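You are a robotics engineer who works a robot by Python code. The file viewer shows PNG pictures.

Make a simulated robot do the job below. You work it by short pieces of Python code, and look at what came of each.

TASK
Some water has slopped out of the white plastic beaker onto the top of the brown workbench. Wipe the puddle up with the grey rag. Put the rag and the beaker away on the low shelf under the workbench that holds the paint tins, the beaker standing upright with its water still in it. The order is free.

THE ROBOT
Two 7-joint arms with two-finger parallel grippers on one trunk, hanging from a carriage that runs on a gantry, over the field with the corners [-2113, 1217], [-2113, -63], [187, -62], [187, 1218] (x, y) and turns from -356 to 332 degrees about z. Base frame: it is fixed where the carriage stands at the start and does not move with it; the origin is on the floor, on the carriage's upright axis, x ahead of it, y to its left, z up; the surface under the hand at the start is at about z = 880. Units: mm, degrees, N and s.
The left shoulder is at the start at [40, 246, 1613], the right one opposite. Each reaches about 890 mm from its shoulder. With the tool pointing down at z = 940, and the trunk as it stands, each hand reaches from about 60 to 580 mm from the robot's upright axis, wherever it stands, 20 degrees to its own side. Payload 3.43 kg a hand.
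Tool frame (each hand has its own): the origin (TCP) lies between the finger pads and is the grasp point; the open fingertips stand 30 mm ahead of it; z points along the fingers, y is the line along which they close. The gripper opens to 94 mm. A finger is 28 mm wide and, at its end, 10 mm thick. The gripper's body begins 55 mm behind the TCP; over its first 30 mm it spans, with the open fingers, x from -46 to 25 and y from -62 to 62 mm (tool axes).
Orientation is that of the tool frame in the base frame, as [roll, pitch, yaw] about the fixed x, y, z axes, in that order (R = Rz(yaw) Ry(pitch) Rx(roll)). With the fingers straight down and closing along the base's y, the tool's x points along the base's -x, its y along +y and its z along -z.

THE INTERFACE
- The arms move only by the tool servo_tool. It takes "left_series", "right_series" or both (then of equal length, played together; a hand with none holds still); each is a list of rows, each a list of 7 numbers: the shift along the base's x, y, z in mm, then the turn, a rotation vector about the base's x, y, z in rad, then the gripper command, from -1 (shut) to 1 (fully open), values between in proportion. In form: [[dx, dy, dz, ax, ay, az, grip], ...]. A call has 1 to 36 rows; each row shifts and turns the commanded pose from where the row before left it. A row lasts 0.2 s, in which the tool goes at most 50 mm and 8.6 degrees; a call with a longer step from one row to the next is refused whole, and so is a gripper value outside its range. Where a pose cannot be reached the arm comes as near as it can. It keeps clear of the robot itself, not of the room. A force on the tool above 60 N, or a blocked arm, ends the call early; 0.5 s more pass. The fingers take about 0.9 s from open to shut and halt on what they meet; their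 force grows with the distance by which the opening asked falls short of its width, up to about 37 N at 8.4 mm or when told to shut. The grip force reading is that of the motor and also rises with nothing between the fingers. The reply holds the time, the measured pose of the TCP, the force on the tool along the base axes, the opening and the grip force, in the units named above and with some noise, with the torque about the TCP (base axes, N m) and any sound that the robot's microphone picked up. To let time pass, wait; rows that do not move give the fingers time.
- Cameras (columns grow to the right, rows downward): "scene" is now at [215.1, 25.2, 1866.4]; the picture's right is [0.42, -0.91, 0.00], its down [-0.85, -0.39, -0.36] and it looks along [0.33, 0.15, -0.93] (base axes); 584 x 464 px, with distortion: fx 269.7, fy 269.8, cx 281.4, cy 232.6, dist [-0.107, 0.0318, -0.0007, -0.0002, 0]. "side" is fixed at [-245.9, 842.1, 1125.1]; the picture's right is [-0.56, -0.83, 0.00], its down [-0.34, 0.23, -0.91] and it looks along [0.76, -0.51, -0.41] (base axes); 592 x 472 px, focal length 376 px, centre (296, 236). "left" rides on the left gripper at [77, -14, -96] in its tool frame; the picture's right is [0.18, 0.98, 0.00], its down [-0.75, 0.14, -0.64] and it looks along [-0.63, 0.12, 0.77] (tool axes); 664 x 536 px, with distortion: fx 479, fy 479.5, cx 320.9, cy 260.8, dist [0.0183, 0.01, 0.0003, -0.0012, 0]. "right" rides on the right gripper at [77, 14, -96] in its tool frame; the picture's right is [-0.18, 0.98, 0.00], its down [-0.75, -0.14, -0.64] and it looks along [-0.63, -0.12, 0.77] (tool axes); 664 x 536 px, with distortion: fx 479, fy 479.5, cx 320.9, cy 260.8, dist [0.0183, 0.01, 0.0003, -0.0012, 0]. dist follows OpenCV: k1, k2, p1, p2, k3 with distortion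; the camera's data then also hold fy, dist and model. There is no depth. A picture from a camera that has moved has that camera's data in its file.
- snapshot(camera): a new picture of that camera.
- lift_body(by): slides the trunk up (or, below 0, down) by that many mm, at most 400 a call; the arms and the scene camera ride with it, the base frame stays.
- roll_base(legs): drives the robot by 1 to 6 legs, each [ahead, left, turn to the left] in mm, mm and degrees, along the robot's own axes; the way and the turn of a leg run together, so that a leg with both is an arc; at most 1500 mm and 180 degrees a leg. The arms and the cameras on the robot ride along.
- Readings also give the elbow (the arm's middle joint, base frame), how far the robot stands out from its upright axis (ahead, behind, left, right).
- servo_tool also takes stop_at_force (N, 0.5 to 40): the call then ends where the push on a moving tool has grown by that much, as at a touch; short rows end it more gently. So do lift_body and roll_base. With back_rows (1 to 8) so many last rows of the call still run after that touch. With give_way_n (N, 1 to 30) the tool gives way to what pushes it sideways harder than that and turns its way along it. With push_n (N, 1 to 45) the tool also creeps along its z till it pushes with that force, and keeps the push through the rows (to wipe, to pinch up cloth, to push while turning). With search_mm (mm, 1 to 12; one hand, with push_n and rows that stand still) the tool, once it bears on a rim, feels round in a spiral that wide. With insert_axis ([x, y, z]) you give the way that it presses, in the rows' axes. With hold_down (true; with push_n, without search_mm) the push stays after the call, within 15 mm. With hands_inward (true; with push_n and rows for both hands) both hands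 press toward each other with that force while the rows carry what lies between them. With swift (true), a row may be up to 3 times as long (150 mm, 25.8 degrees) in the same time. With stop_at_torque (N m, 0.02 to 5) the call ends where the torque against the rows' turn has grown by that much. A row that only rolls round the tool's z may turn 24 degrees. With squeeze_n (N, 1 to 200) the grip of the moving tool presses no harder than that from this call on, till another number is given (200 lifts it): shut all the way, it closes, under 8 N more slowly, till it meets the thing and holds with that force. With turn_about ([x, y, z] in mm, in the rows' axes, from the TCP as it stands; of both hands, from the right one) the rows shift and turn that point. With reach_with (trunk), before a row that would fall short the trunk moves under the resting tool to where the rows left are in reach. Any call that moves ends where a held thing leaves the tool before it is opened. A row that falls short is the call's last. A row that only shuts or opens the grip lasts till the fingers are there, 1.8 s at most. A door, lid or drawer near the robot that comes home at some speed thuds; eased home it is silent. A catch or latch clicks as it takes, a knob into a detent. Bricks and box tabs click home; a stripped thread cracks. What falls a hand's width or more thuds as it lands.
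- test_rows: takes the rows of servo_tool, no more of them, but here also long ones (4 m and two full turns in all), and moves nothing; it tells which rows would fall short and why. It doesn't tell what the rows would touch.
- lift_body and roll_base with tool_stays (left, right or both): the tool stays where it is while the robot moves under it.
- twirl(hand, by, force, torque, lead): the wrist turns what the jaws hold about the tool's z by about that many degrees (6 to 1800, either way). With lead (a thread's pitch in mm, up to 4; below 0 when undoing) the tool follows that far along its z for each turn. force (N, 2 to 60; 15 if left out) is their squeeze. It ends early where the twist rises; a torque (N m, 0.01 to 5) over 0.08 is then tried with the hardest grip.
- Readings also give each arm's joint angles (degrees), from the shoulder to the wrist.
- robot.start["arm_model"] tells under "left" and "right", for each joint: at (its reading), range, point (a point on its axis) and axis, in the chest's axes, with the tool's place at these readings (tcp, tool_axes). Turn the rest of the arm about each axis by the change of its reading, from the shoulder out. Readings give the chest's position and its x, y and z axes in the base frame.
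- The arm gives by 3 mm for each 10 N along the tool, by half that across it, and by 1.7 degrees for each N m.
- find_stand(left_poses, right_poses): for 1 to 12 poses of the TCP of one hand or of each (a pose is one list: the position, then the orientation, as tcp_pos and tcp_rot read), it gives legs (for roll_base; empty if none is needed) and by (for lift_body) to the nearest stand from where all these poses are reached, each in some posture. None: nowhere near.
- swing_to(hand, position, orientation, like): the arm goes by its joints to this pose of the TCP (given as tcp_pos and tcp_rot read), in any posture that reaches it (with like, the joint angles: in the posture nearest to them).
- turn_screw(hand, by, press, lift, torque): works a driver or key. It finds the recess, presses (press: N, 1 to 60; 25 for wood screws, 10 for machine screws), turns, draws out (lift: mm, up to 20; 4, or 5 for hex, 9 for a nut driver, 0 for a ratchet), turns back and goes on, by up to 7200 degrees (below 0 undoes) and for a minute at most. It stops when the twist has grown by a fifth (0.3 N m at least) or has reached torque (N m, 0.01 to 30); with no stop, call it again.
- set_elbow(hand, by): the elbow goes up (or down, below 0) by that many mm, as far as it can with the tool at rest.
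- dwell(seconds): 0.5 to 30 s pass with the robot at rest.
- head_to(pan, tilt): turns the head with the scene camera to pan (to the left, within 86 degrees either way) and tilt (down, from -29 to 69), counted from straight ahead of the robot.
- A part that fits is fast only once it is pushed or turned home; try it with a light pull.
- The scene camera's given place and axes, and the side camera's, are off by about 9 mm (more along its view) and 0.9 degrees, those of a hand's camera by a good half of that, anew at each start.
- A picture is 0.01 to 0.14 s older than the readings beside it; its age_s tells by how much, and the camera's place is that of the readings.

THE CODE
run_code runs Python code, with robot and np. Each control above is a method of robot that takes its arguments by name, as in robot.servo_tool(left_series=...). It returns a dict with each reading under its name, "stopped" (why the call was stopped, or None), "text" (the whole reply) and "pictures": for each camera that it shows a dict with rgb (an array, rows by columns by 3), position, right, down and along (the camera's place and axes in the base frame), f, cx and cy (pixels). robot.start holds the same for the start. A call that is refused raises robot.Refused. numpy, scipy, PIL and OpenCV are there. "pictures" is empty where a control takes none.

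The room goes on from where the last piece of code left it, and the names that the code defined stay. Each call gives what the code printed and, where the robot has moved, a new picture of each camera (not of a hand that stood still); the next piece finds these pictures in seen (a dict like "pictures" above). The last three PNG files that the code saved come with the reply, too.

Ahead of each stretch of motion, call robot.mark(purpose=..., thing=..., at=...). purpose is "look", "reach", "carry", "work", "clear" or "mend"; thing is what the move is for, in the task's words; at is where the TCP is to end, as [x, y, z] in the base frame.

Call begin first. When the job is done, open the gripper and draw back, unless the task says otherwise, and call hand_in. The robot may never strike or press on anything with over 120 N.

Request:
begin()

```text
The code runs in /workdir/runs/start0.
time_s: 0.0
left_tcp_pos: [411.9, 323.7, 1107.5]
left_tcp_rot: [-180.0, 0.0, -180.0]
left_wrist_force: [0.3, -0.4, -0.1]
left_ft_torque: [-0.01, 0.03, -0.01]
left_gripper_width: 93.9
left_grasp_force: 0.1
left_joint angles: [-2.3, -0.2, 11.2, 101.1, 1.5, -98.8, -12.7]
left_elbow: [58.1, 252.0, 1271.0]
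right_tcp_pos: [510.5, -115.8, 1176.6]
right_tcp_rot: [180.0, 0.1, -179.9]
right_wrist_force: [0.3, 0.7, 0.3]
right_ft_torque: [-0.02, -0.02, 0.01]
right_gripper_width: 94.2
right_grasp_force: 0.0
right_joint angles: [17.2, -4.5, -15.2, 87.7, 1.3, -105.5, 14.6]
right_elbow: [168.7, -210.2, 1298.4]
trunk travel left (down, up): [-766.0, 15.0]
robot x, y, heading: [2.1, -2.3, -0.0]
stands out: [559.0, 94.0, 385.0, 308.0]
chest position: [-0.4, -0.1, 1612.7]
chest axes: [[1.0, 0.0, 0.0], [0.0, 1.0, 0.0], [0.0, 0.0, 1.0]]
head pan, tilt: [24.7, 68.8]
at 0 s; pictures: scene, right, left, side
```

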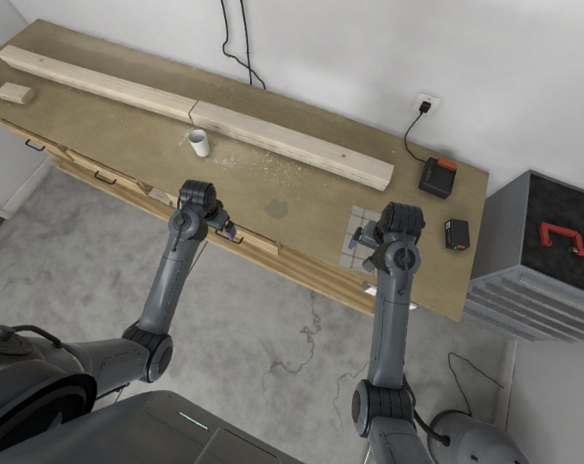

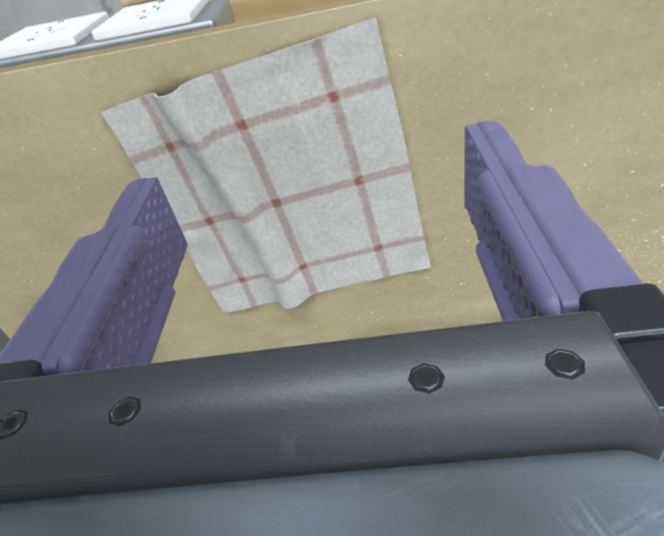

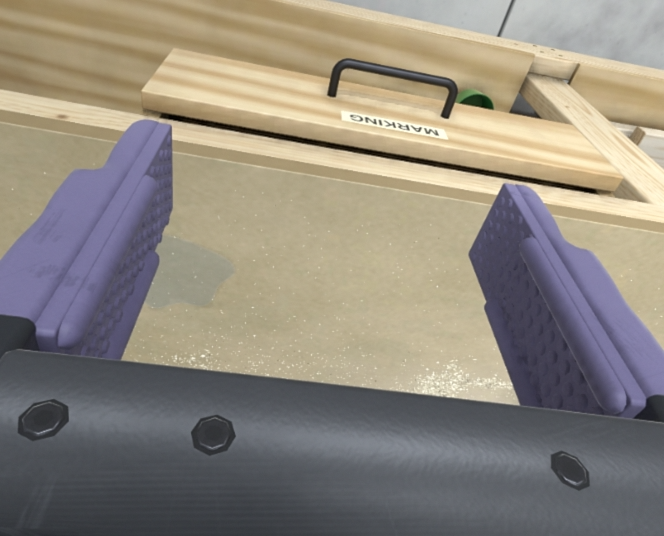

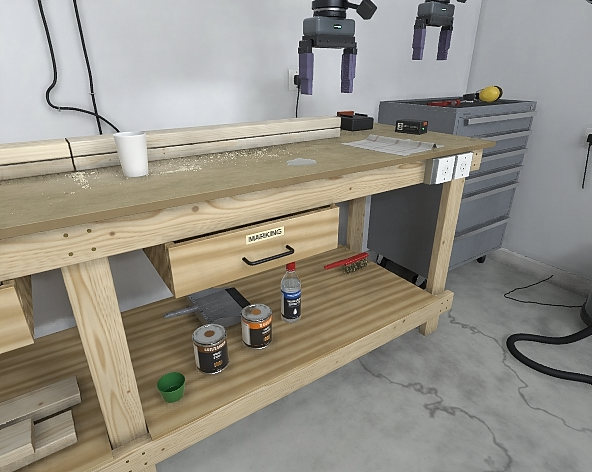

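```python
import cv2, json
from PIL import Image
S=robot.start
print(S.keys())
for k,p in S['pictures'].items():
    print(k,{a:(b if a!='rgb' else b.shape) for a,b in p.items()})
print(json.dumps(S['arm_model'],default=lambda o: np.asarray(o).tolist()))
def save(name,img,box=None,s=3):
    im=Image.fromarray(img)
    if box: im=im.crop(box)
    im=im.resize((int(im.width*s),int(im.height*s)),Image.BICUBIC)
    im.save(name)
P0=S['pictures']
save('a.png',P0['scene']['rgb'],None,2.5)
save('b.png',P0['side']['rgb'],None,2.5)
```

```text
dict_keys(['stopped', 'text', 'time_s', 'left_tcp_pos', 'left_tcp_rot', 'left_wrist_force', 'left_ft_torque', 'left_gripper_width', 'left_grasp_force', 'left_joint angles', 'left_elbow', 'right_tcp_pos', 'right_tcp_rot', 'right_wrist_force', 'right_ft_torque', 'right_gripper_width', 'right_grasp_force', 'right_joint angles', 'right_elbow', 'trunk travel left (down, up)', 'robot x, y, heading', 'stands out', 'chest position', 'chest axes', 'head pan, tilt', 'pictures', 'arm_model'])
scene {'position': array([ 215.1,   25.2, 1866.4]), 'right': array([ 0.4177, -0.9086,  0.    ]), 'down': array([-0.8469, -0.3893, -0.3624]), 'along': array([ 0.3292,  0.1513, -0.932 ]), 'f': 269.7, 'cx': 281.4, 'cy': 232.6, 'fy': 269.8, 'dist': array([-0.107 ,  0.0318, -0.0007, -0.0002,  0.    ]), 'model': 'radial', 'age_s': 0.052, 'rgb': (464, 584, 3)}
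right {'position': array([ 435.8, -100. , 1272.2]), 'right': array([0.184 , 0.9829, 0.0011]), 'down': array([ 0.7536, -0.1418,  0.6419]), 'along': array([ 0.6311, -0.1173, -0.7669]), 'f': 479.0, 'cx': 320.9, 'cy': 260.8, 'fy': 479.5, 'dist': array([ 0.0183,  0.01  ,  0.0003, -0.0012,  0.    ]), 'model': 'radial', 'age_s': 0.036, 'rgb': (536, 664, 3)}
left {'position': array([ 334.8,  309.4, 1204.4]), 'right': array([-1.859e-01,  9.826e-01,  2.000e-04]), 'down': array([0.7529, 0.1423, 0.6425]), 'along': array([ 0.6313,  0.1196, -0.7663]), 'f': 479.0, 'cx': 320.9, 'cy': 260.8, 'fy': 479.5, 'dist': array([ 0.0183,  0.01  ,  0.0003, -0.0012,  0.    ]), 'model': 'radial', 'age_s': 0.033, 'rgb': (536, 664, 3)}
side {'position': array([-245.9,  842.1, 1125.1]), 'right': array([-0.5584, -0.8296,  0.    ]), 'down': array([-0.3369,  0.2268, -0.9138]), 'along': array([ 0.7581, -0.5103, -0.4061]), 'f': 375.5, 'cx': 296.0, 'cy': 236.0, 'age_s': 0.033, 'rgb': (472, 592, 3)}
{"left": {"at": [-2.32, -0.23, 11.23, 101.13, 1.5, -98.82, -12.71], "range": [[-66.0, 170.0], [-23.0, 147.0], [-147.0, 147.0], [2.0, 144.0], [-84.0, 84.0], [-115.0, 115.0], [-172.0, 172.0]], "point": [[40.0, 173.2, 0.0], [40.0, 246.2, 0.0], [35.9, 245.8, -101.5], [56.9, 250.9, -339.8], [335.9, 306.3, -327.3], [411.3, 323.3, -315.3], [411.3, 323.3, -370.3]], "axis": [[0.0, -1.0, 0.0], [0.9992, 0.0, -0.0406], [0.0406, 0.0039, 0.9992], [0.1948, -0.9808, -0.004], [-0.1495, -0.0338, 0.9882], [0.22, -0.9755, 0.0], [0.0, 0.0, 1.0]], "slides": [false, false, false, false, false, false, false], "tcp": [411.3, 323.3, -505.3], "tool_axes": [[-1.0, 0.0, 0.0], [0.0, 1.0, 0.0], [0.0, 0.0, -1.0]]}, "right": {"at": [17.25, -4.47, -15.23, 87.73, 1.33, -105.53, 14.58], "range": [[-66.0, 170.0], [-23.0, 147.0], [-147.0, 147.0], [2.0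, 144.0], [-84.0, 84.0], [-115.0, 115.0], [-172.0, 172.0]], "point": [[40.0, -173.2, 0.0], [40.0, -246.2, 0.0], [70.0, -238.3, -96.8], [168.8, -211.6, -313.0], [439.1, -134.5, -267.4], [512.0, -115.6, -246.4], [512.0, -115.6, -301.4]], "axis": [[0.0, -1.0, 0.0], [-0.955, 0.0, -0.2965], [0.2956, 0.0779, -0.9521], [0.2732, -0.9619, 0.0062], [0.2592, 0.0674, -0.9635], [0.2517, -0.9678, 0.0], [0.0001, 0.0001, -1.0]], "slides": [false, false, false, false, false, false, false], "tcp": [512.0, -115.6, -436.4], "tool_axes": [[-1.0, 0.0001, -0.0001], [0.0, 1.0, 0.0001], [0.0001, 0.0001, -1.0]]}}
at 0 s; pictures: a.png, b.png
```

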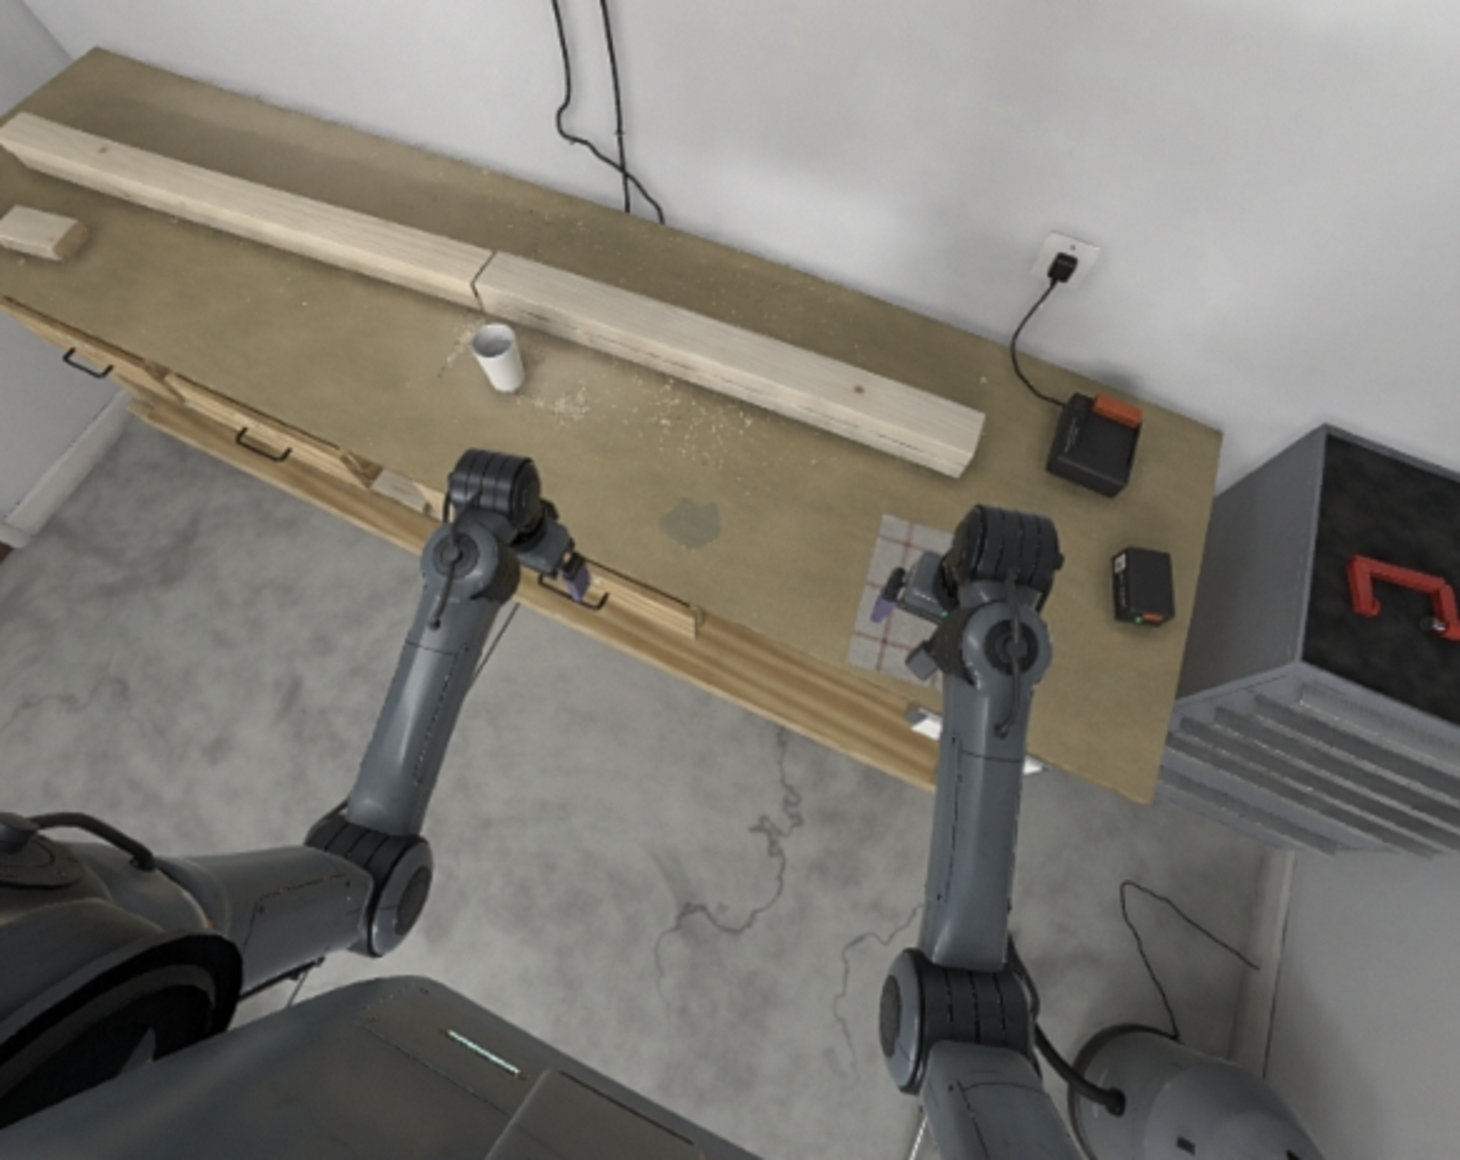

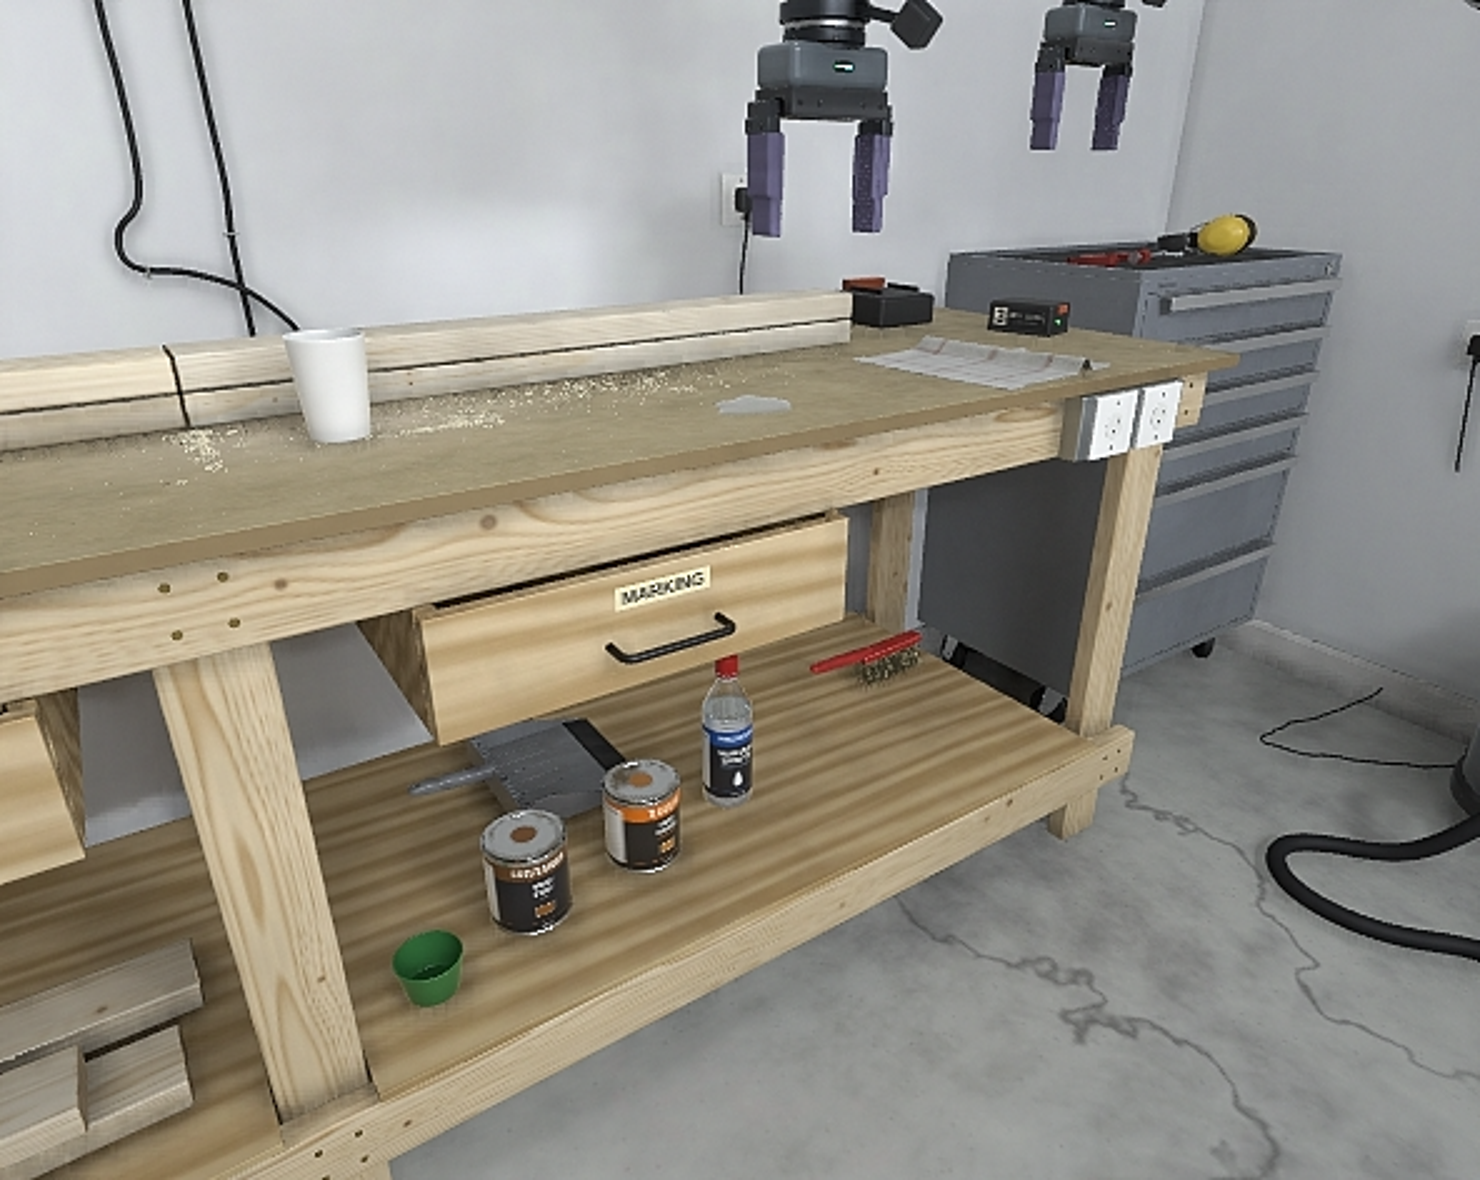

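```python
from scipy.spatial.transform import Rotation as Rot
np.set_printoptions(precision=1,suppress=True,linewidth=160)
def KD(p):
    K=np.array([[p['f'],0,p['cx']],[0,p.get('fy',p['f']),p['cy']],[0,0,1.]])
    D=np.array(p.get('dist',np.zeros(5)),float)
    return K,D
def ray(p,u,v):
    K,D=KD(p)
    x,y=cv2.undistortPointsIter(np.array([[[u,v]]],float),K,D,None,None,(cv2.TERM_CRITERIA_COUNT|cv2.TERM_CRITERIA_EPS,100,1e-9))[0,0] if hasattr(cv2,'undistortPointsIter') else cv2.undistortPoints(np.array([[[u,v]]],float),K,D)[0,0]
    d=x*np.array(p['right'])+y*np.array(p['down'])+np.array(p['along'])
    return np.array(p['position'],float),d/np.linalg.norm(d)
def onz(p,u,v,z):
    o,d=ray(p,u,v); return o+d*(z-o[2])/d[2]
def onax(p,u,v,ax,val):
    o,d=ray(p,u,v); return o+d*(val-o[ax])/d[ax]
def tri(*obs):
    A=np.zeros((3,3));b=np.zeros(3);rs=[]
    for p,u,v in obs:
        o,d=ray(p,u,v);M=np.eye(3)-np.outer(d,d);A+=M;b+=M@o;rs.append((o,M))
    X=np.linalg.solve(A,b)
    return X,[round(float(np.linalg.norm(M@(X-o))),1) for o,M in rs]
def proj(p,X):
    K,D=KD(p)
    X=np.atleast_2d(np.array(X,float))
    R=np.array([p['right'],p['down'],p['along']])
    Xc=(X-p['position'])@R.T
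    uv,_=cv2.projectPoints(Xc,np.zeros(3),np.zeros(3),K,D)
    return uv[:,0]
from PIL import ImageDraw
def zoom(name,p,box,s=6,step=10,pts=None):
    im=Image.fromarray(p['rgb']).crop(box)
    im=im.resize((int(im.width*s),int(im.height*s)),Image.BICUBIC)
    d=ImageDraw.Draw(im)
    for u in range((box[0]//step+1)*step,box[2],step):
        x=(u-box[0]+.5)*s; d.line([(x,0),(x,8)],fill=(255,0,0)); d.text((x-8,9),str(u),fill=(255,0,0))
    for v in range((box[1]//step+1)*step,box[3],step):
        y=(v-box[1]+.5)*s; d.line([(0,y),(8,y)],fill=(255,0,0)); d.text((10,y-5),str(v),fill=(255,0,0))
    if pts is not None:
        for u,v in pts:
            x=(u-box[0]+.5)*s;y=(v-box[1]+.5)*s
            d.ellipse([x-1.5,y-1.5,x+1.5,y+1.5],fill=(255,0,255))
    im.save(name)
sc,sd,lf,rt=P0['scene'],P0['side'],P0['left'],P0['right']
def q(u,v,s=2.5): return (u/s-.5,v/s-.5)
print('puddle',tri((sc,*q(692,523)),(sd,*q(755,405))), onz(sc,*q(692,523),880), onz(sd,*q(755,405),880), onz(lf,185,272,880))
print('beaker top',tri((sc,*q(493,341)),(sd,*q(323,335))))
print('corner',tri((sc,*q(1152,803)),(sd,*q(1240,354))))
print('rag c1',tri((sc,*q(884,514)),(sd,*q(855,360)),(rt,430,267)))
print('rag c2',tri((sc,*q(846,663)),(sd,*q(1010,390)),(rt,376,17)))
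for uv in [(430,267),(376,17),(102,111),(224,312),(165,93),(292,308)]: print(uv,onz(rt,*uv,880))
print('handle ends', tri((sc,*q(598,608)),(sd,*q(732,630)),(lf,340,64)), tri((sc,*q(541,584)),(sd,*q(627,660)),(lf,453,84)))
print('green cup',tri((sd,*q(428,955)),(lf,474,104)))
zoom('a.png',sc,(170,110,230,170),12)
zoom('b.png',sd,(100,120,170,190),12)
zoom('c.png',rt,(80,0,460,330),3.5,20)
```

```text
puddle (array([638.7, 238.4, 887.3]), [9.8, 9.8]) [649.6 247.7 880. ] [644.6 223.4 880. ] [637.6 242.4 880. ]
beaker top (array([766.8, 661.3, 986.2]), [7.9, 7.9])
corner (array([ 517.3, -555.3,  881.9]), [5.1, 5.1])
rag c1 (array([787.8, -41.3, 884.7]), [10.9, 5.8, 5.5])
rag c2 (array([530.6, -71.1, 883.3]), [9.1, 5.9, 5.2])
(430, 267) [788.9 -45.9 880. ]
(376, 17) [533.1 -75.8 880. ]
(102, 111) [ 563.2 -310.5  880. ]
(224, 312) [ 814.3 -285.7  880. ]
(165, 93) [ 558.2 -252.8  880. ]
(292, 308) [ 822.6 -206.2  880. ]
handle ends (array([493.8, 363.7, 693.4]), [11.9, 7.5, 4.7]) (array([492.4, 485.4, 693.4]), [9.6, 5.2, 4.4])
green cup (array([646.1, 678. , 286.4]), [5.7, 5.7])
at 0 s; pictures: a.png, b.png, c.png
```

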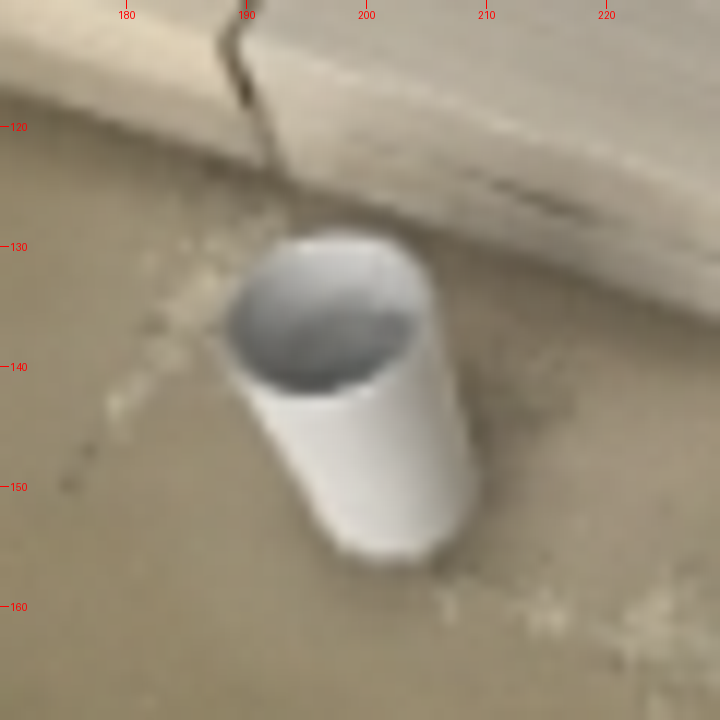

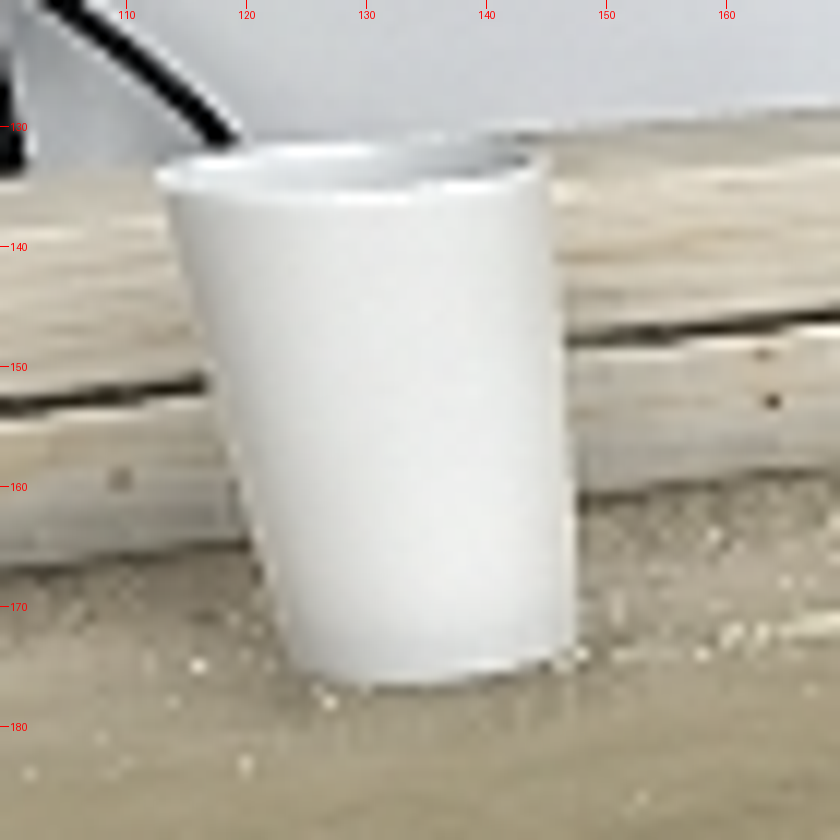

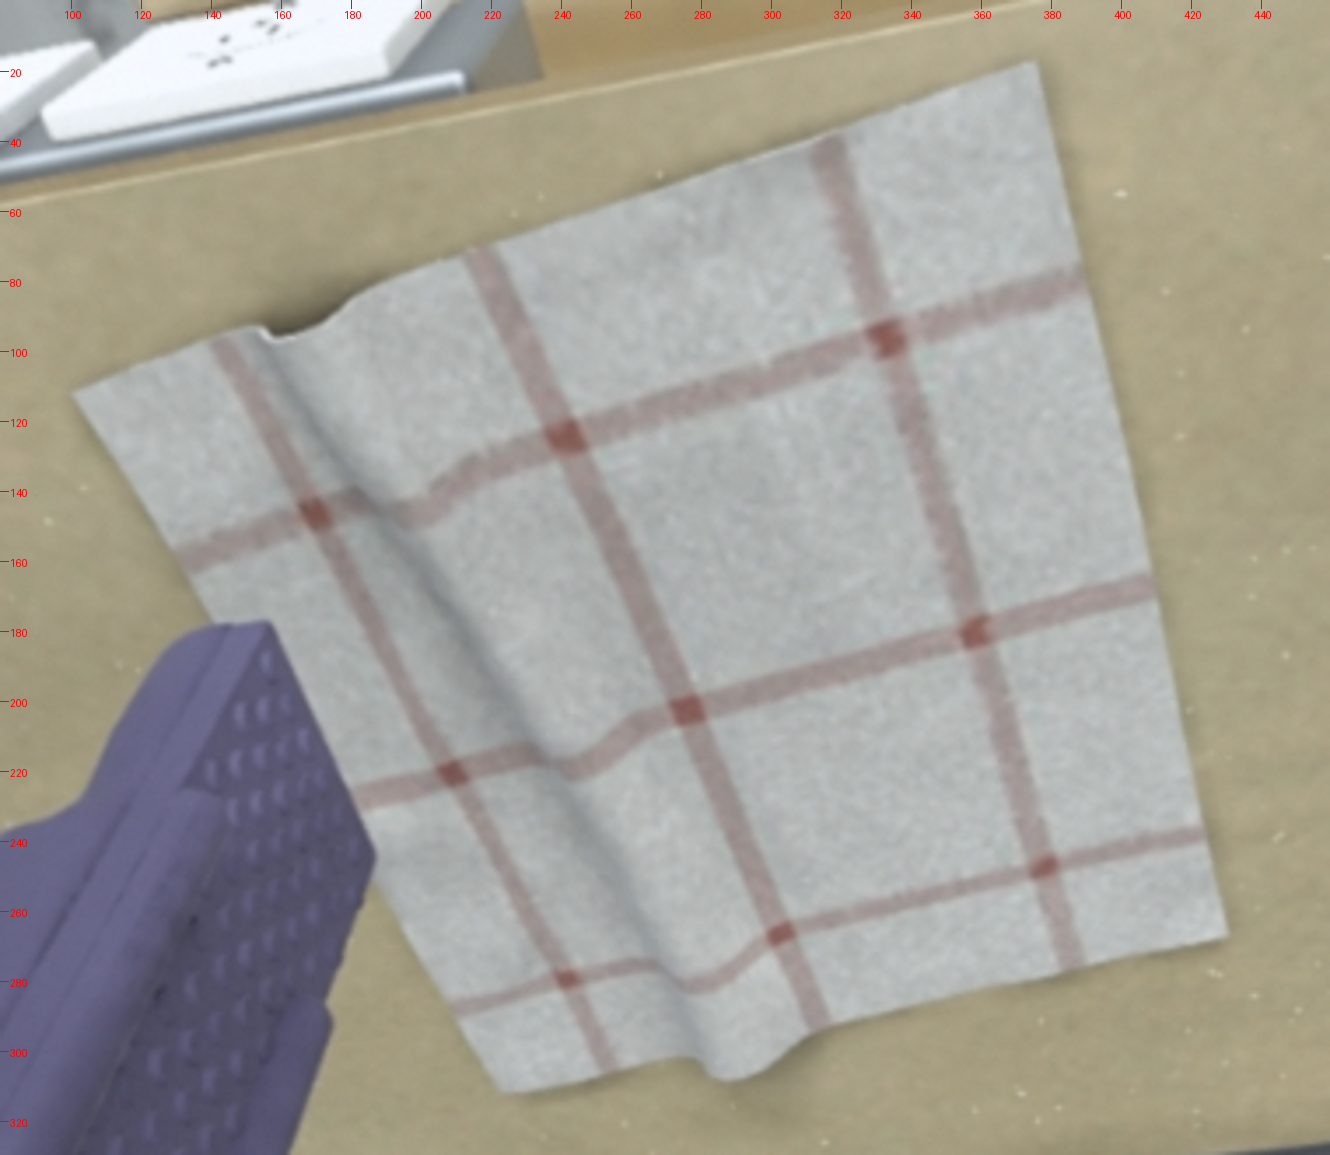

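```python
def avg(cam,n=6):
    ps=[robot.snapshot(camera=cam)['pictures'][cam] for _ in range(n)]
    p=dict(ps[-1]); p['rgb']=np.mean([a['rgb'].astype(float) for a in ps],0).round().astype(np.uint8)
    for k in ('position','right','down','along'): p[k]=np.mean([a[k] for a in ps],0)
    return p
sc,sd,lf,rt=[avg(c) for c in ('scene','side','left','right')]
zoom('a.png',sd,(280,0,520,200),6)
zoom('b.png',sc,(200,160,480,330),5.5)
zoom('c.png',sd,(260,220,480,400),6)
```

```text
at 0 s; pictures: a.png, b.png, c.png
```

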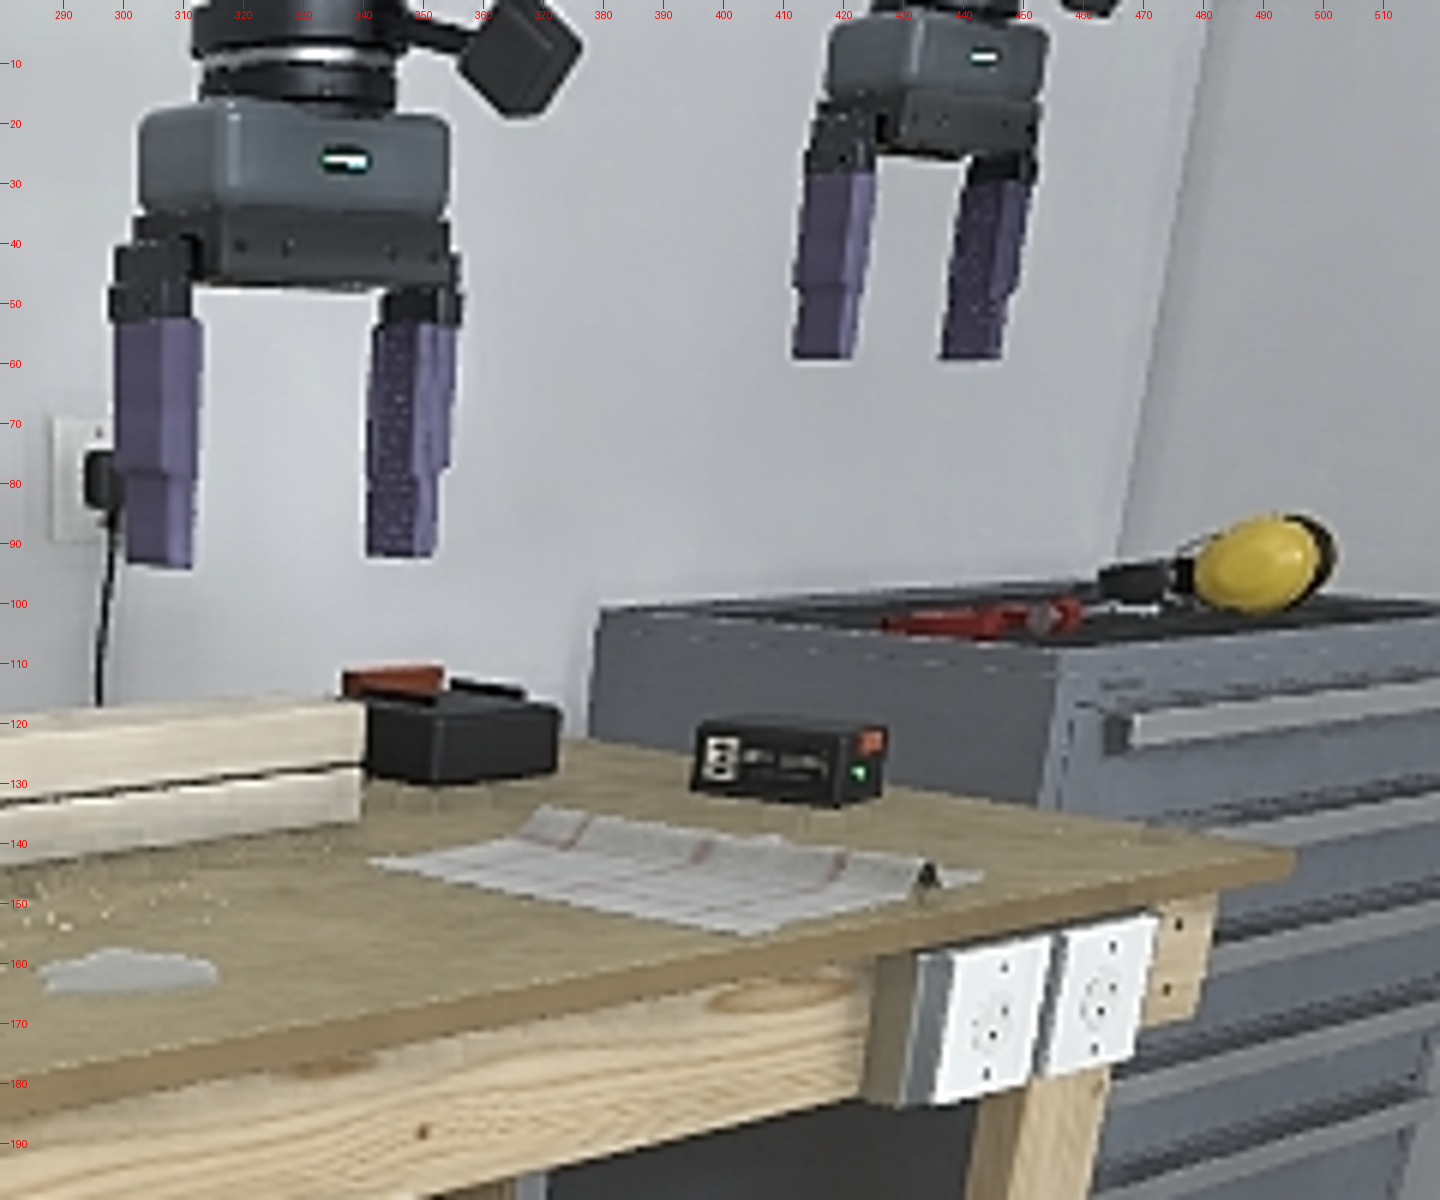

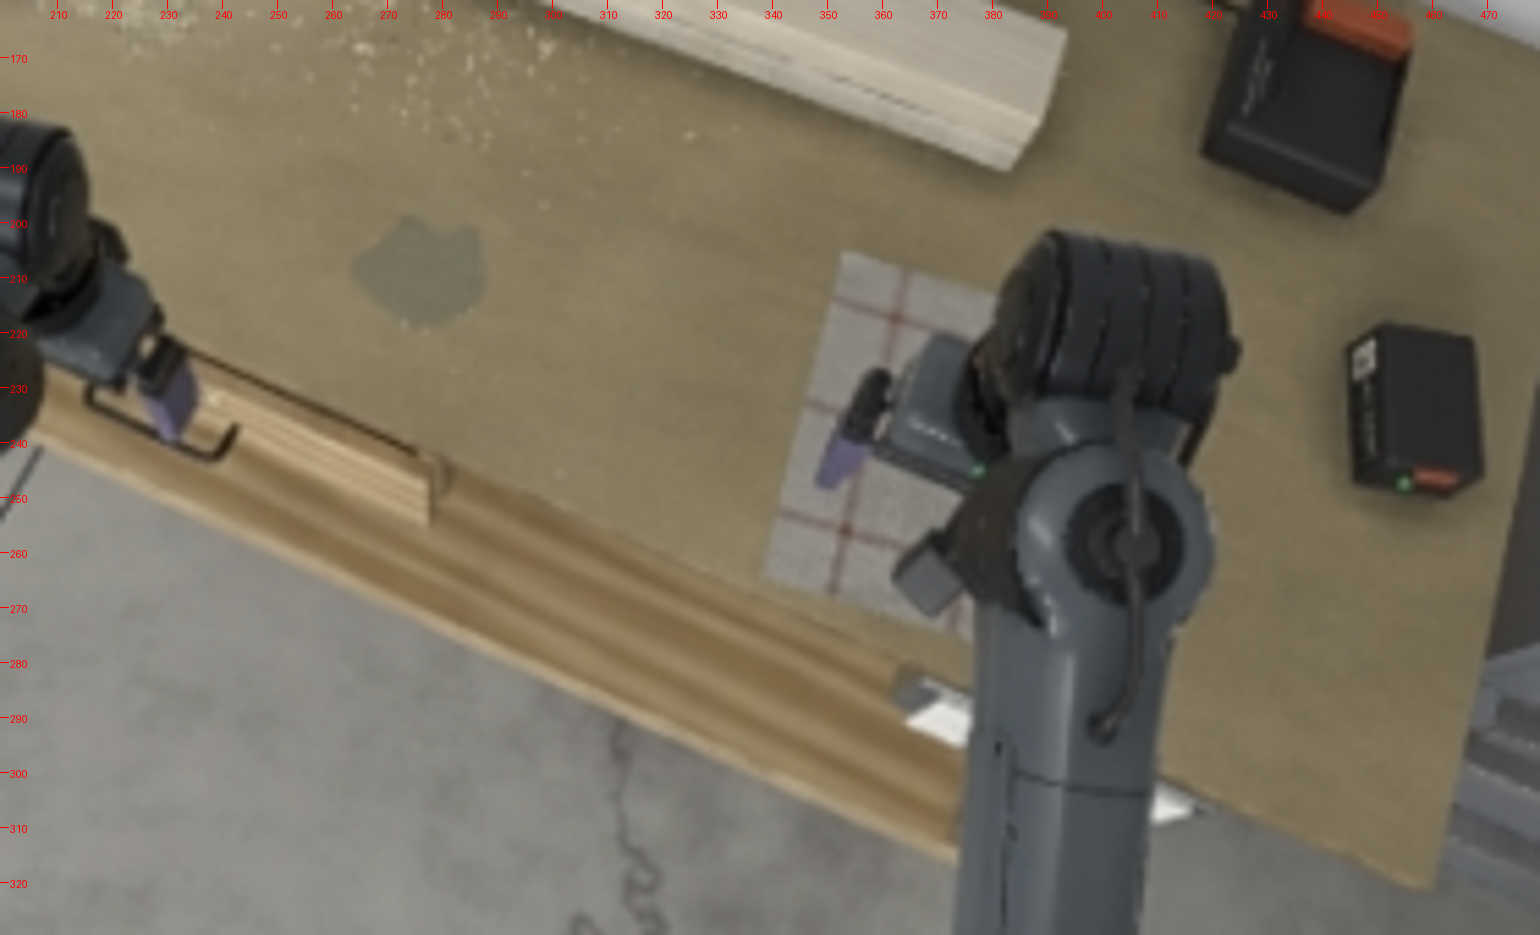

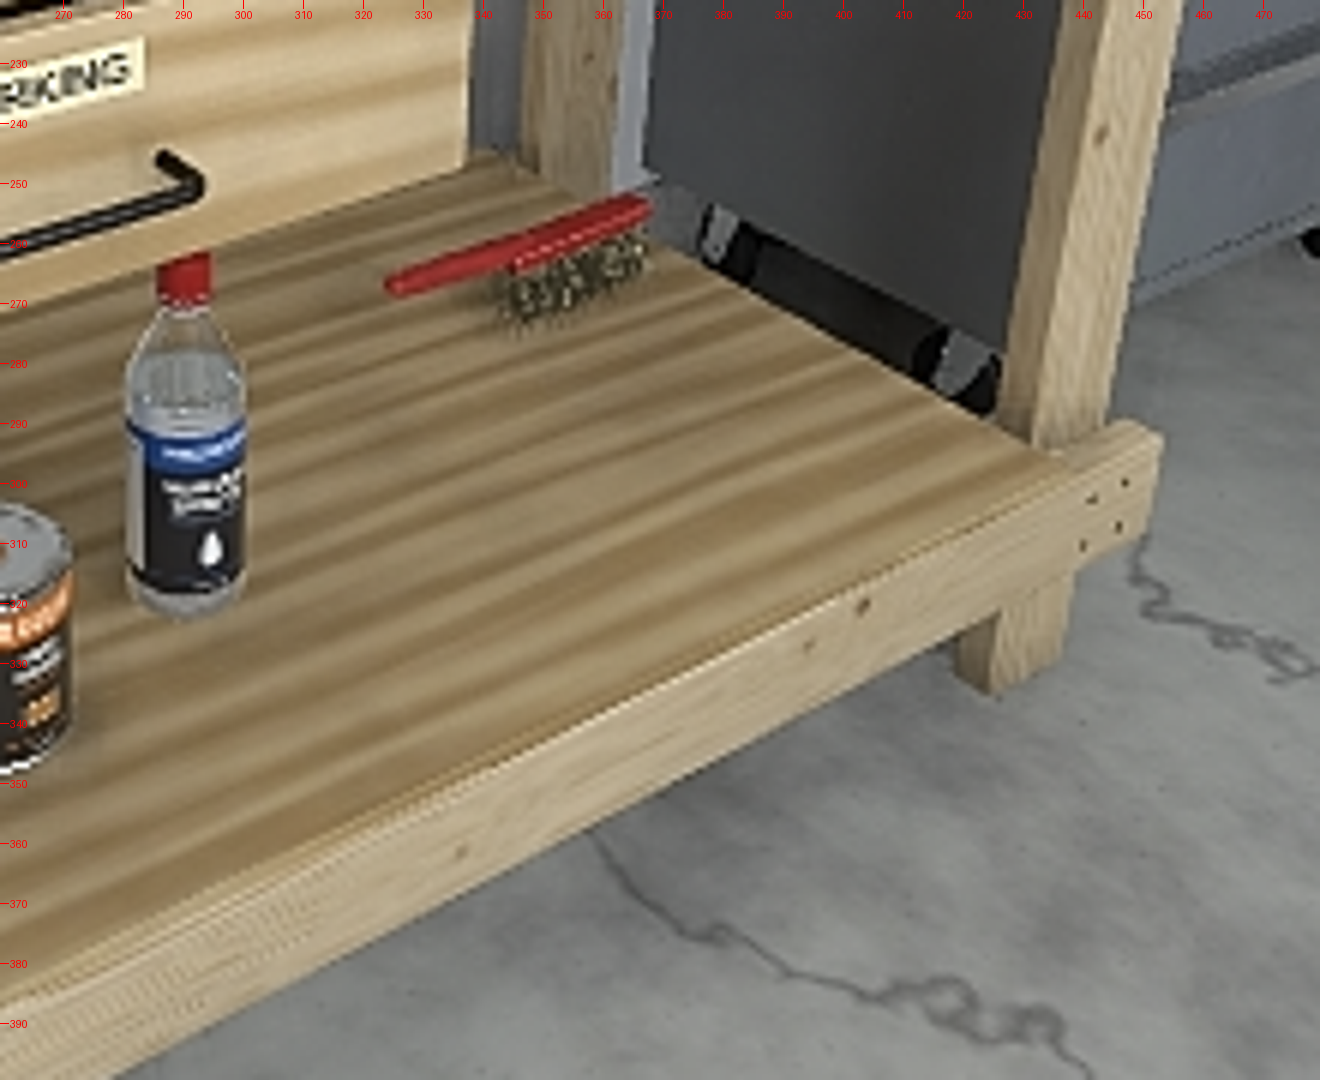

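```python
from scipy.optimize import least_squares
def corr(p,c):
    # c: rotvec(3, camera axes), shift(3, camera axes)
    R=np.array([p['right'],p['down'],p['along']]).T
    R2=R@Rot.from_rotvec(c[:3]).as_matrix()
    o=dict(p);o['right'],o['down'],o['along']=R2.T;o['position']=np.array(p['position'])+R@c[3:]
    return o
cams={'sc':('scene',sc),'sd':('side',sd),'lf':('left',lf),'rt':('right',rt)}
N=np.nan
PTS={
 'lf1':([411.6,323.5+52,1077.5],{'sd':(306,93.7)}),
 'lf2':([411.6,323.5-52,1077.5],{'sd':(346,91.8)}),
 'rf1':([511,-115.8+52,1146.5],{'sd':(416.5,59)}),
 'rf2':([511,-115.8-52,1146.5],{'sd':(441,59.2)}),
 'rfa':([511-14,-115.8+47,1146.5],{'rt':(466,125)}),
 'rfb':([511-14,-115.8-47,1146.5],{'rt':(156.5,177)}),
 'rfc':([511+14,-115.8-47,1146.5],{'rt':(187,243.5)}),
 'lfa':([411.6-14,323.5+47,1077.5],{'lf':(504,184)}),
 'lfb':([411.6-14,323.5-47,1077.5],{'lf':(171,125)}),
 'lfc':([411.6+14,323.5+47,1077.5],{'lf':(469,253)}),
 'c1':([N,N,'T'],{'sd':(340.7,143),'sc':(352.7,205),'rt':(430.5,267)}),
 'c2':([N,N,'T'],{'sd':(404,155.3),'sc':(337.7,264.3),'rt':(375.5,17)}),
 'c3':([N,N,'T'],{'sd':(443.5,145.5),'rt':(100,111.5)}),
 'xa':([N,N,'T'],{'sc':(362.3,217.3),'rt':(378,247.5)}),
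 'xc':([N,N,'T'],{'sc':(353.3,255.8),'rt':(333,96.5)}),
 'corner':([N,N,'T'],{'sc':(459.7,321.5),'sd':(495.3,141)}),
 'led':([N,N,N],{'sc':(455,247.3),'sd':(422.5,128.3)}),
 'tb':([N,N,'T'],{'sc':(383,190.5),'sd':(339.3,136.2)}),
 'tt':([N,N,N],{'sc':(388.5,181.7),'sd':(340,116.5)}),
 'db':([N,N,N],{'sc':(277.5,255.3),'sd':(337,247.5),'lf':(174,48)}),
 'dt':([N,N,N],{'sc':(277.5,242.5),'sd':(338.5,207),'lf':(142,91)}),
 'dl':([N,N,N],{'sd':(168.5,247),'lf':(625,178)}),
 'pud':([N,N,'T'],{'sc':(276,209),'sd':(301,161.5)}),
 'bt':([N,N,N],{'sc':(196.6,135.6),'sd':(129,133.7)}),
}
names=['scene','side','left','right']
def BA(verbose=True):
    keys=list(PTS)
    X0=[]
    for k in keys:
        kn,ob=PTS[k]
        if len(ob)>1: X0.append(tri(*[(cams[c][1],*uv) for c,uv in ob.items()])[0])
        else: X0.append(np.array(kn,float))
    def res(x,det=False):
        C={n:x[6*i:6*i+6]*np.array([.01]*3+[1]*3) for i,n in enumerate(names)};T=x[24];X=x[25:].reshape(-1,3)
        cc={c:corr(p,C[n]) for c,(n,p) in cams.items()}
        r=[(T-880)/4]
        for n in names:
            s=1 if n in('scene','side') else .55
            r+=list(C[n][:3]/(np.radians(.6)*s))+list(C[n][3:]/(np.array([5,5,8])*s))
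        for k,Xi in zip(keys,X):
            kn,ob=PTS[k]
            for a in range(3):
                if kn[a]=='T': r.append((Xi[a]-T)/1.)
                elif not np.isnan(kn[a]): r.append((Xi[a]-kn[a])/1.)
            e={c:proj(cc[c],Xi)[0]-uv for c,uv in ob.items()}
            for c in e: r+=list(e[c]/(0.6 if cams[c][0] in('scene','side') else 1.5))
            if det: print(k,Xi,e)
        return (C,T,cc,dict(zip(keys,X))) if det is not False else np.array(r)
    s=least_squares(res,np.r_[np.zeros(24),880,np.ravel(X0)],loss='soft_l1')
    return res(s.x,1 if verbose else 0)
C,T,cc,XX=BA()
print(T,{n:(np.degrees(c[:3]),c[3:]) for n,c in C.items()})
SD=cc['sd'];SC=cc['sc'];RT=cc['rt'];LF=cc['lf']
foot=onz(SD,425,335.5,0);print('foot',foot)
print('leg/shelf',onax(SD,431.5,294,0,foot[0]),onax(SD,431.5,294,1,foot[1]))
```

```text
lf1 [ 411.7  375.7 1077.3] {'sd': array([ 0.1, -0.2])}
lf2 [ 411.5  271.4 1077.5] {'sd': array([-0.1, -0. ])}
rf1 [ 511.2  -63.6 1146.5] {'sd': array([0.3, 0.1])}
rf2 [ 511.  -167.8 1146.8] {'sd': array([0.1, 0.3])}
rfa [ 497.2  -68.9 1146.6] {'rt': array([ 0. , -0.1])}
rfb [ 497.2 -162.8 1146.6] {'rt': array([-0. , -0.1])}
rfc [ 524.1 -163.  1146.1] {'rt': array([0.3, 0.6])}
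lfa [ 398.1  370.8 1077.9] {'lf': array([-0.1, -0.4])}
lfb [ 397.8  276.2 1077.7] {'lf': array([ 0.2, -0.1])}
lfc [ 425.   370.9 1077.3] {'lf': array([-0.4,  0.3])}
c1 [787.3 -43.8 880.2] {'sd': array([-0.1,  0.4]), 'sc': array([ 0.3, -0. ]), 'rt': array([ 0.1, -0.2])}
c2 [529.2 -76.1 880. ] {'sd': array([-0.7, -0. ]), 'sc': array([ 0.2, -0.1]), 'rt': array([-0.5, -0.8])}
c3 [ 561.1 -315.1  880. ] {'sd': array([-0.1,  0. ]), 'rt': array([-0.1, -0.1])}
xa [751.1 -97.2 879.9] {'sc': array([-0. ,  0.2]), 'rt': array([0.2, 0.3])}
xc [ 583.8 -117.6  880. ] {'sc': array([-0.2,  0.1]), 'rt': array([-0.1,  0.3])}
corner [ 519.1 -567.6  879.6] {'sc': array([-0.1, -0.4]), 'sd': array([ 0.5, -0.7])}
led [ 782.5 -475.6  898.8] {'sc': array([-0. , -0.1]), 'sd': array([0.1, 0. ])}
tb [ 908.  -138.2  880.1] {'sc': array([0.1, 0.1]), 'sd': array([-0.1,  0.1])}
tt [ 904.1 -134.3  955. ] {'sc': array([0., 0.]), 'sd': array([-0., -0.])}
db [527.1 174.4 634.3] {'sc': array([ 0.1, -0.2]), 'sd': array([-0.1, -0. ]), 'lf': array([-0.1, -0.6])}
dt [528.4 175.1 762.2] {'sc': array([0. , 4.1]), 'sd': array([-0.1, -0. ]), 'lf': array([0.1, 0.6])}
dl [527.5 658.2 765.5] {'sd': array([0., 0.]), 'lf': array([0.1, 0.1])}
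pud [635.  232.2 879.9] {'sc': array([-0.,  0.]), 'sd': array([-0. , -0.1])}
bt [757.3 655.5 977.6] {'sc': array([-0.1, -0.2]), 'sd': array([0.1, 0.1])}
879.9642580225213 {'scene': (array([-0.7,  0.3, -0.6]), array([3.7, 2.7, 3.5])), 'side': (array([-0.1,  0. , -0.1]), array([-0.9, -0.2,  3.4])), 'left': (array([ 0. , -0.1,  0. ]), array([-4.4, -2.5,  5. ])), 'right': (array([ 0.1, -0.1, -0.3]), array([ 0.5,  0.5, -5.9]))}
foot [ 578.7 -430.7    0. ]
leg/shelf [ 578.7 -424.7  227.1] [ 582.6 -430.7  222.9]
at 0 s; pictures: none, as the robot has not moved
```

```python
for zs in (225,240):
  print(zs)
  for n,uv in dict(rail_end=(453,292),shelfcorner=(438,296.5),sh_front1=(345,342),sh_front2=q(380,1098),rail_front=(345,344.5),bottle=(290.5,317),tin1=q(644,853),tin2=q(531,912),green=q(432,990),brush1=(345,273),brush2=(366,264),backc=(343,245),legL=q(375,1085),dust=q(625,765)).items():
    print('  ',n,onz(SD,*uv,zs))
print('rail front scene',onz(SC,300,283,225),onz(SC,370,315.5,225))
print('apron bottom',onax(SD,370,194,0,541),onax(SD,420,183,0,541))
print('socket',onax(SD,435,183.5,0,500),onax(SD,468,175,0,500), onax(SD,423,183,0,541))
print('beaker base',onz(SD,135.5,173.3,880),onz(SC,202.7,150.5,880))
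a=onz(SD,112.5,134.3,977.6);b=onz(SD,145.3,133,977.6);print(a,b)
print('timber',onz(SD,150,161,880),onz(SD,110,165.5,880),onz(SC,220,133,880))
# fold
print('fold ends',tri((SD,434,142.7),(RT,159,96.5)),tri((SD,370,133.7),(RT,287,308)),tri((SD,397,139.5),(RT,243,219)))
# puddle outline
for uv in [(263,208),(273,199),(286,201),(288,209),(284,216),(275,219),(267,214)]: print(onz(SC,*uv,880))
def circ(c,r,z,n=36): return np.array([[c[0]+r*np.cos(t),c[1]+r*np.sin(t),z] for t in np.linspace(0,2*np.pi,n,endpoint=False)])
B=np.array([757,655.5])
pts=np.r_[circ(B,37.5,978),circ(B,29,880)]
zoom('a.png',sc,(170,110,230,170),12,pts=proj(SC,pts))
zoom('b.png',sd,(100,120,170,190),12,pts=proj(SD,pts))
zoom('c.png',sd,(80,240,340,472),5)
```

```text
225
   rail_end [ 538.3 -519.7  225. ]
   shelfcorner [ 552.4 -434.7  225. ]
   sh_front1 [551.1  92.4 225. ]
   sh_front2 [543.4 772.6 225. ]
   rail_front [540.9 101.2 225. ]
   bottle [784.5 173.8 225. ]
   tin1 [733.4 351.3 225. ]
   tin2 [712.7 532.8 225. ]
   green [656.2 682.2 225. ]
   brush1 [ 931. -235.  225.]
   brush2 [ 941.5 -382.5  225. ]
   backc [1175.9 -431.5  225. ]
   legL [562.3 772.9 225. ]
   dust [945.1 271.8 225. ]
240
   rail_end [ 525.3 -497.   240. ]
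   shelfcorner [ 539.1 -413.4  240. ]
   sh_front1 [537.9 104.9 240. ]
   sh_front2 [530.2 773.7 240. ]
   rail_front [527.9 113.5 240. ]
   bottle [767.4 184.9 240. ]
   tin1 [717.1 359.5 240. ]
   tin2 [696.8 537.9 240. ]
   green [641.2 684.9 240. ]
   brush1 [ 911.4 -217.1  240. ]
   brush2 [ 921.7 -362.1  240. ]
   backc [1152.2 -410.2  240. ]
   legL [548.9 774.  240. ]
   dust [925.3 281.3 240. ]
rail front scene [529.6  26.5 225. ] [ 526.8 -431.9  225. ]
apron bottom [541.   40.5 773.6] [ 541.  -190.6  771.2]
socket [ 500.  -214.7  775.5] [ 500.  -397.6  777.3] [ 541.  -206.5  768.7]
beaker base [757.5 656.8 880. ] [756.3 653.5 880. ]
[771.1 690.4 977.6] [748.2 619.8 977.6]
timber [878.5 589.9 880. ] [883.  695.1 880. ] [874.5 632.9 880. ]
fold ends (array([ 553.5, -253. ,  896.8]), [1.4, 1.4]) (array([ 807.7, -206.8,  896.2]), [1.8, 1.8]) (array([ 685.5, -222.3,  890.6]), [2.6, 2.6])
[616.7 281.4 880. ]
[670.6 262.8 880. ]
[685.2 211.  880. ]
[655.9 188.6 880. ]
[621.  190.1 880. ]
[593.9 216.8 880. ]
[599.8 255.1 880. ]
at 0 s; pictures: a.png, b.png, c.png
```

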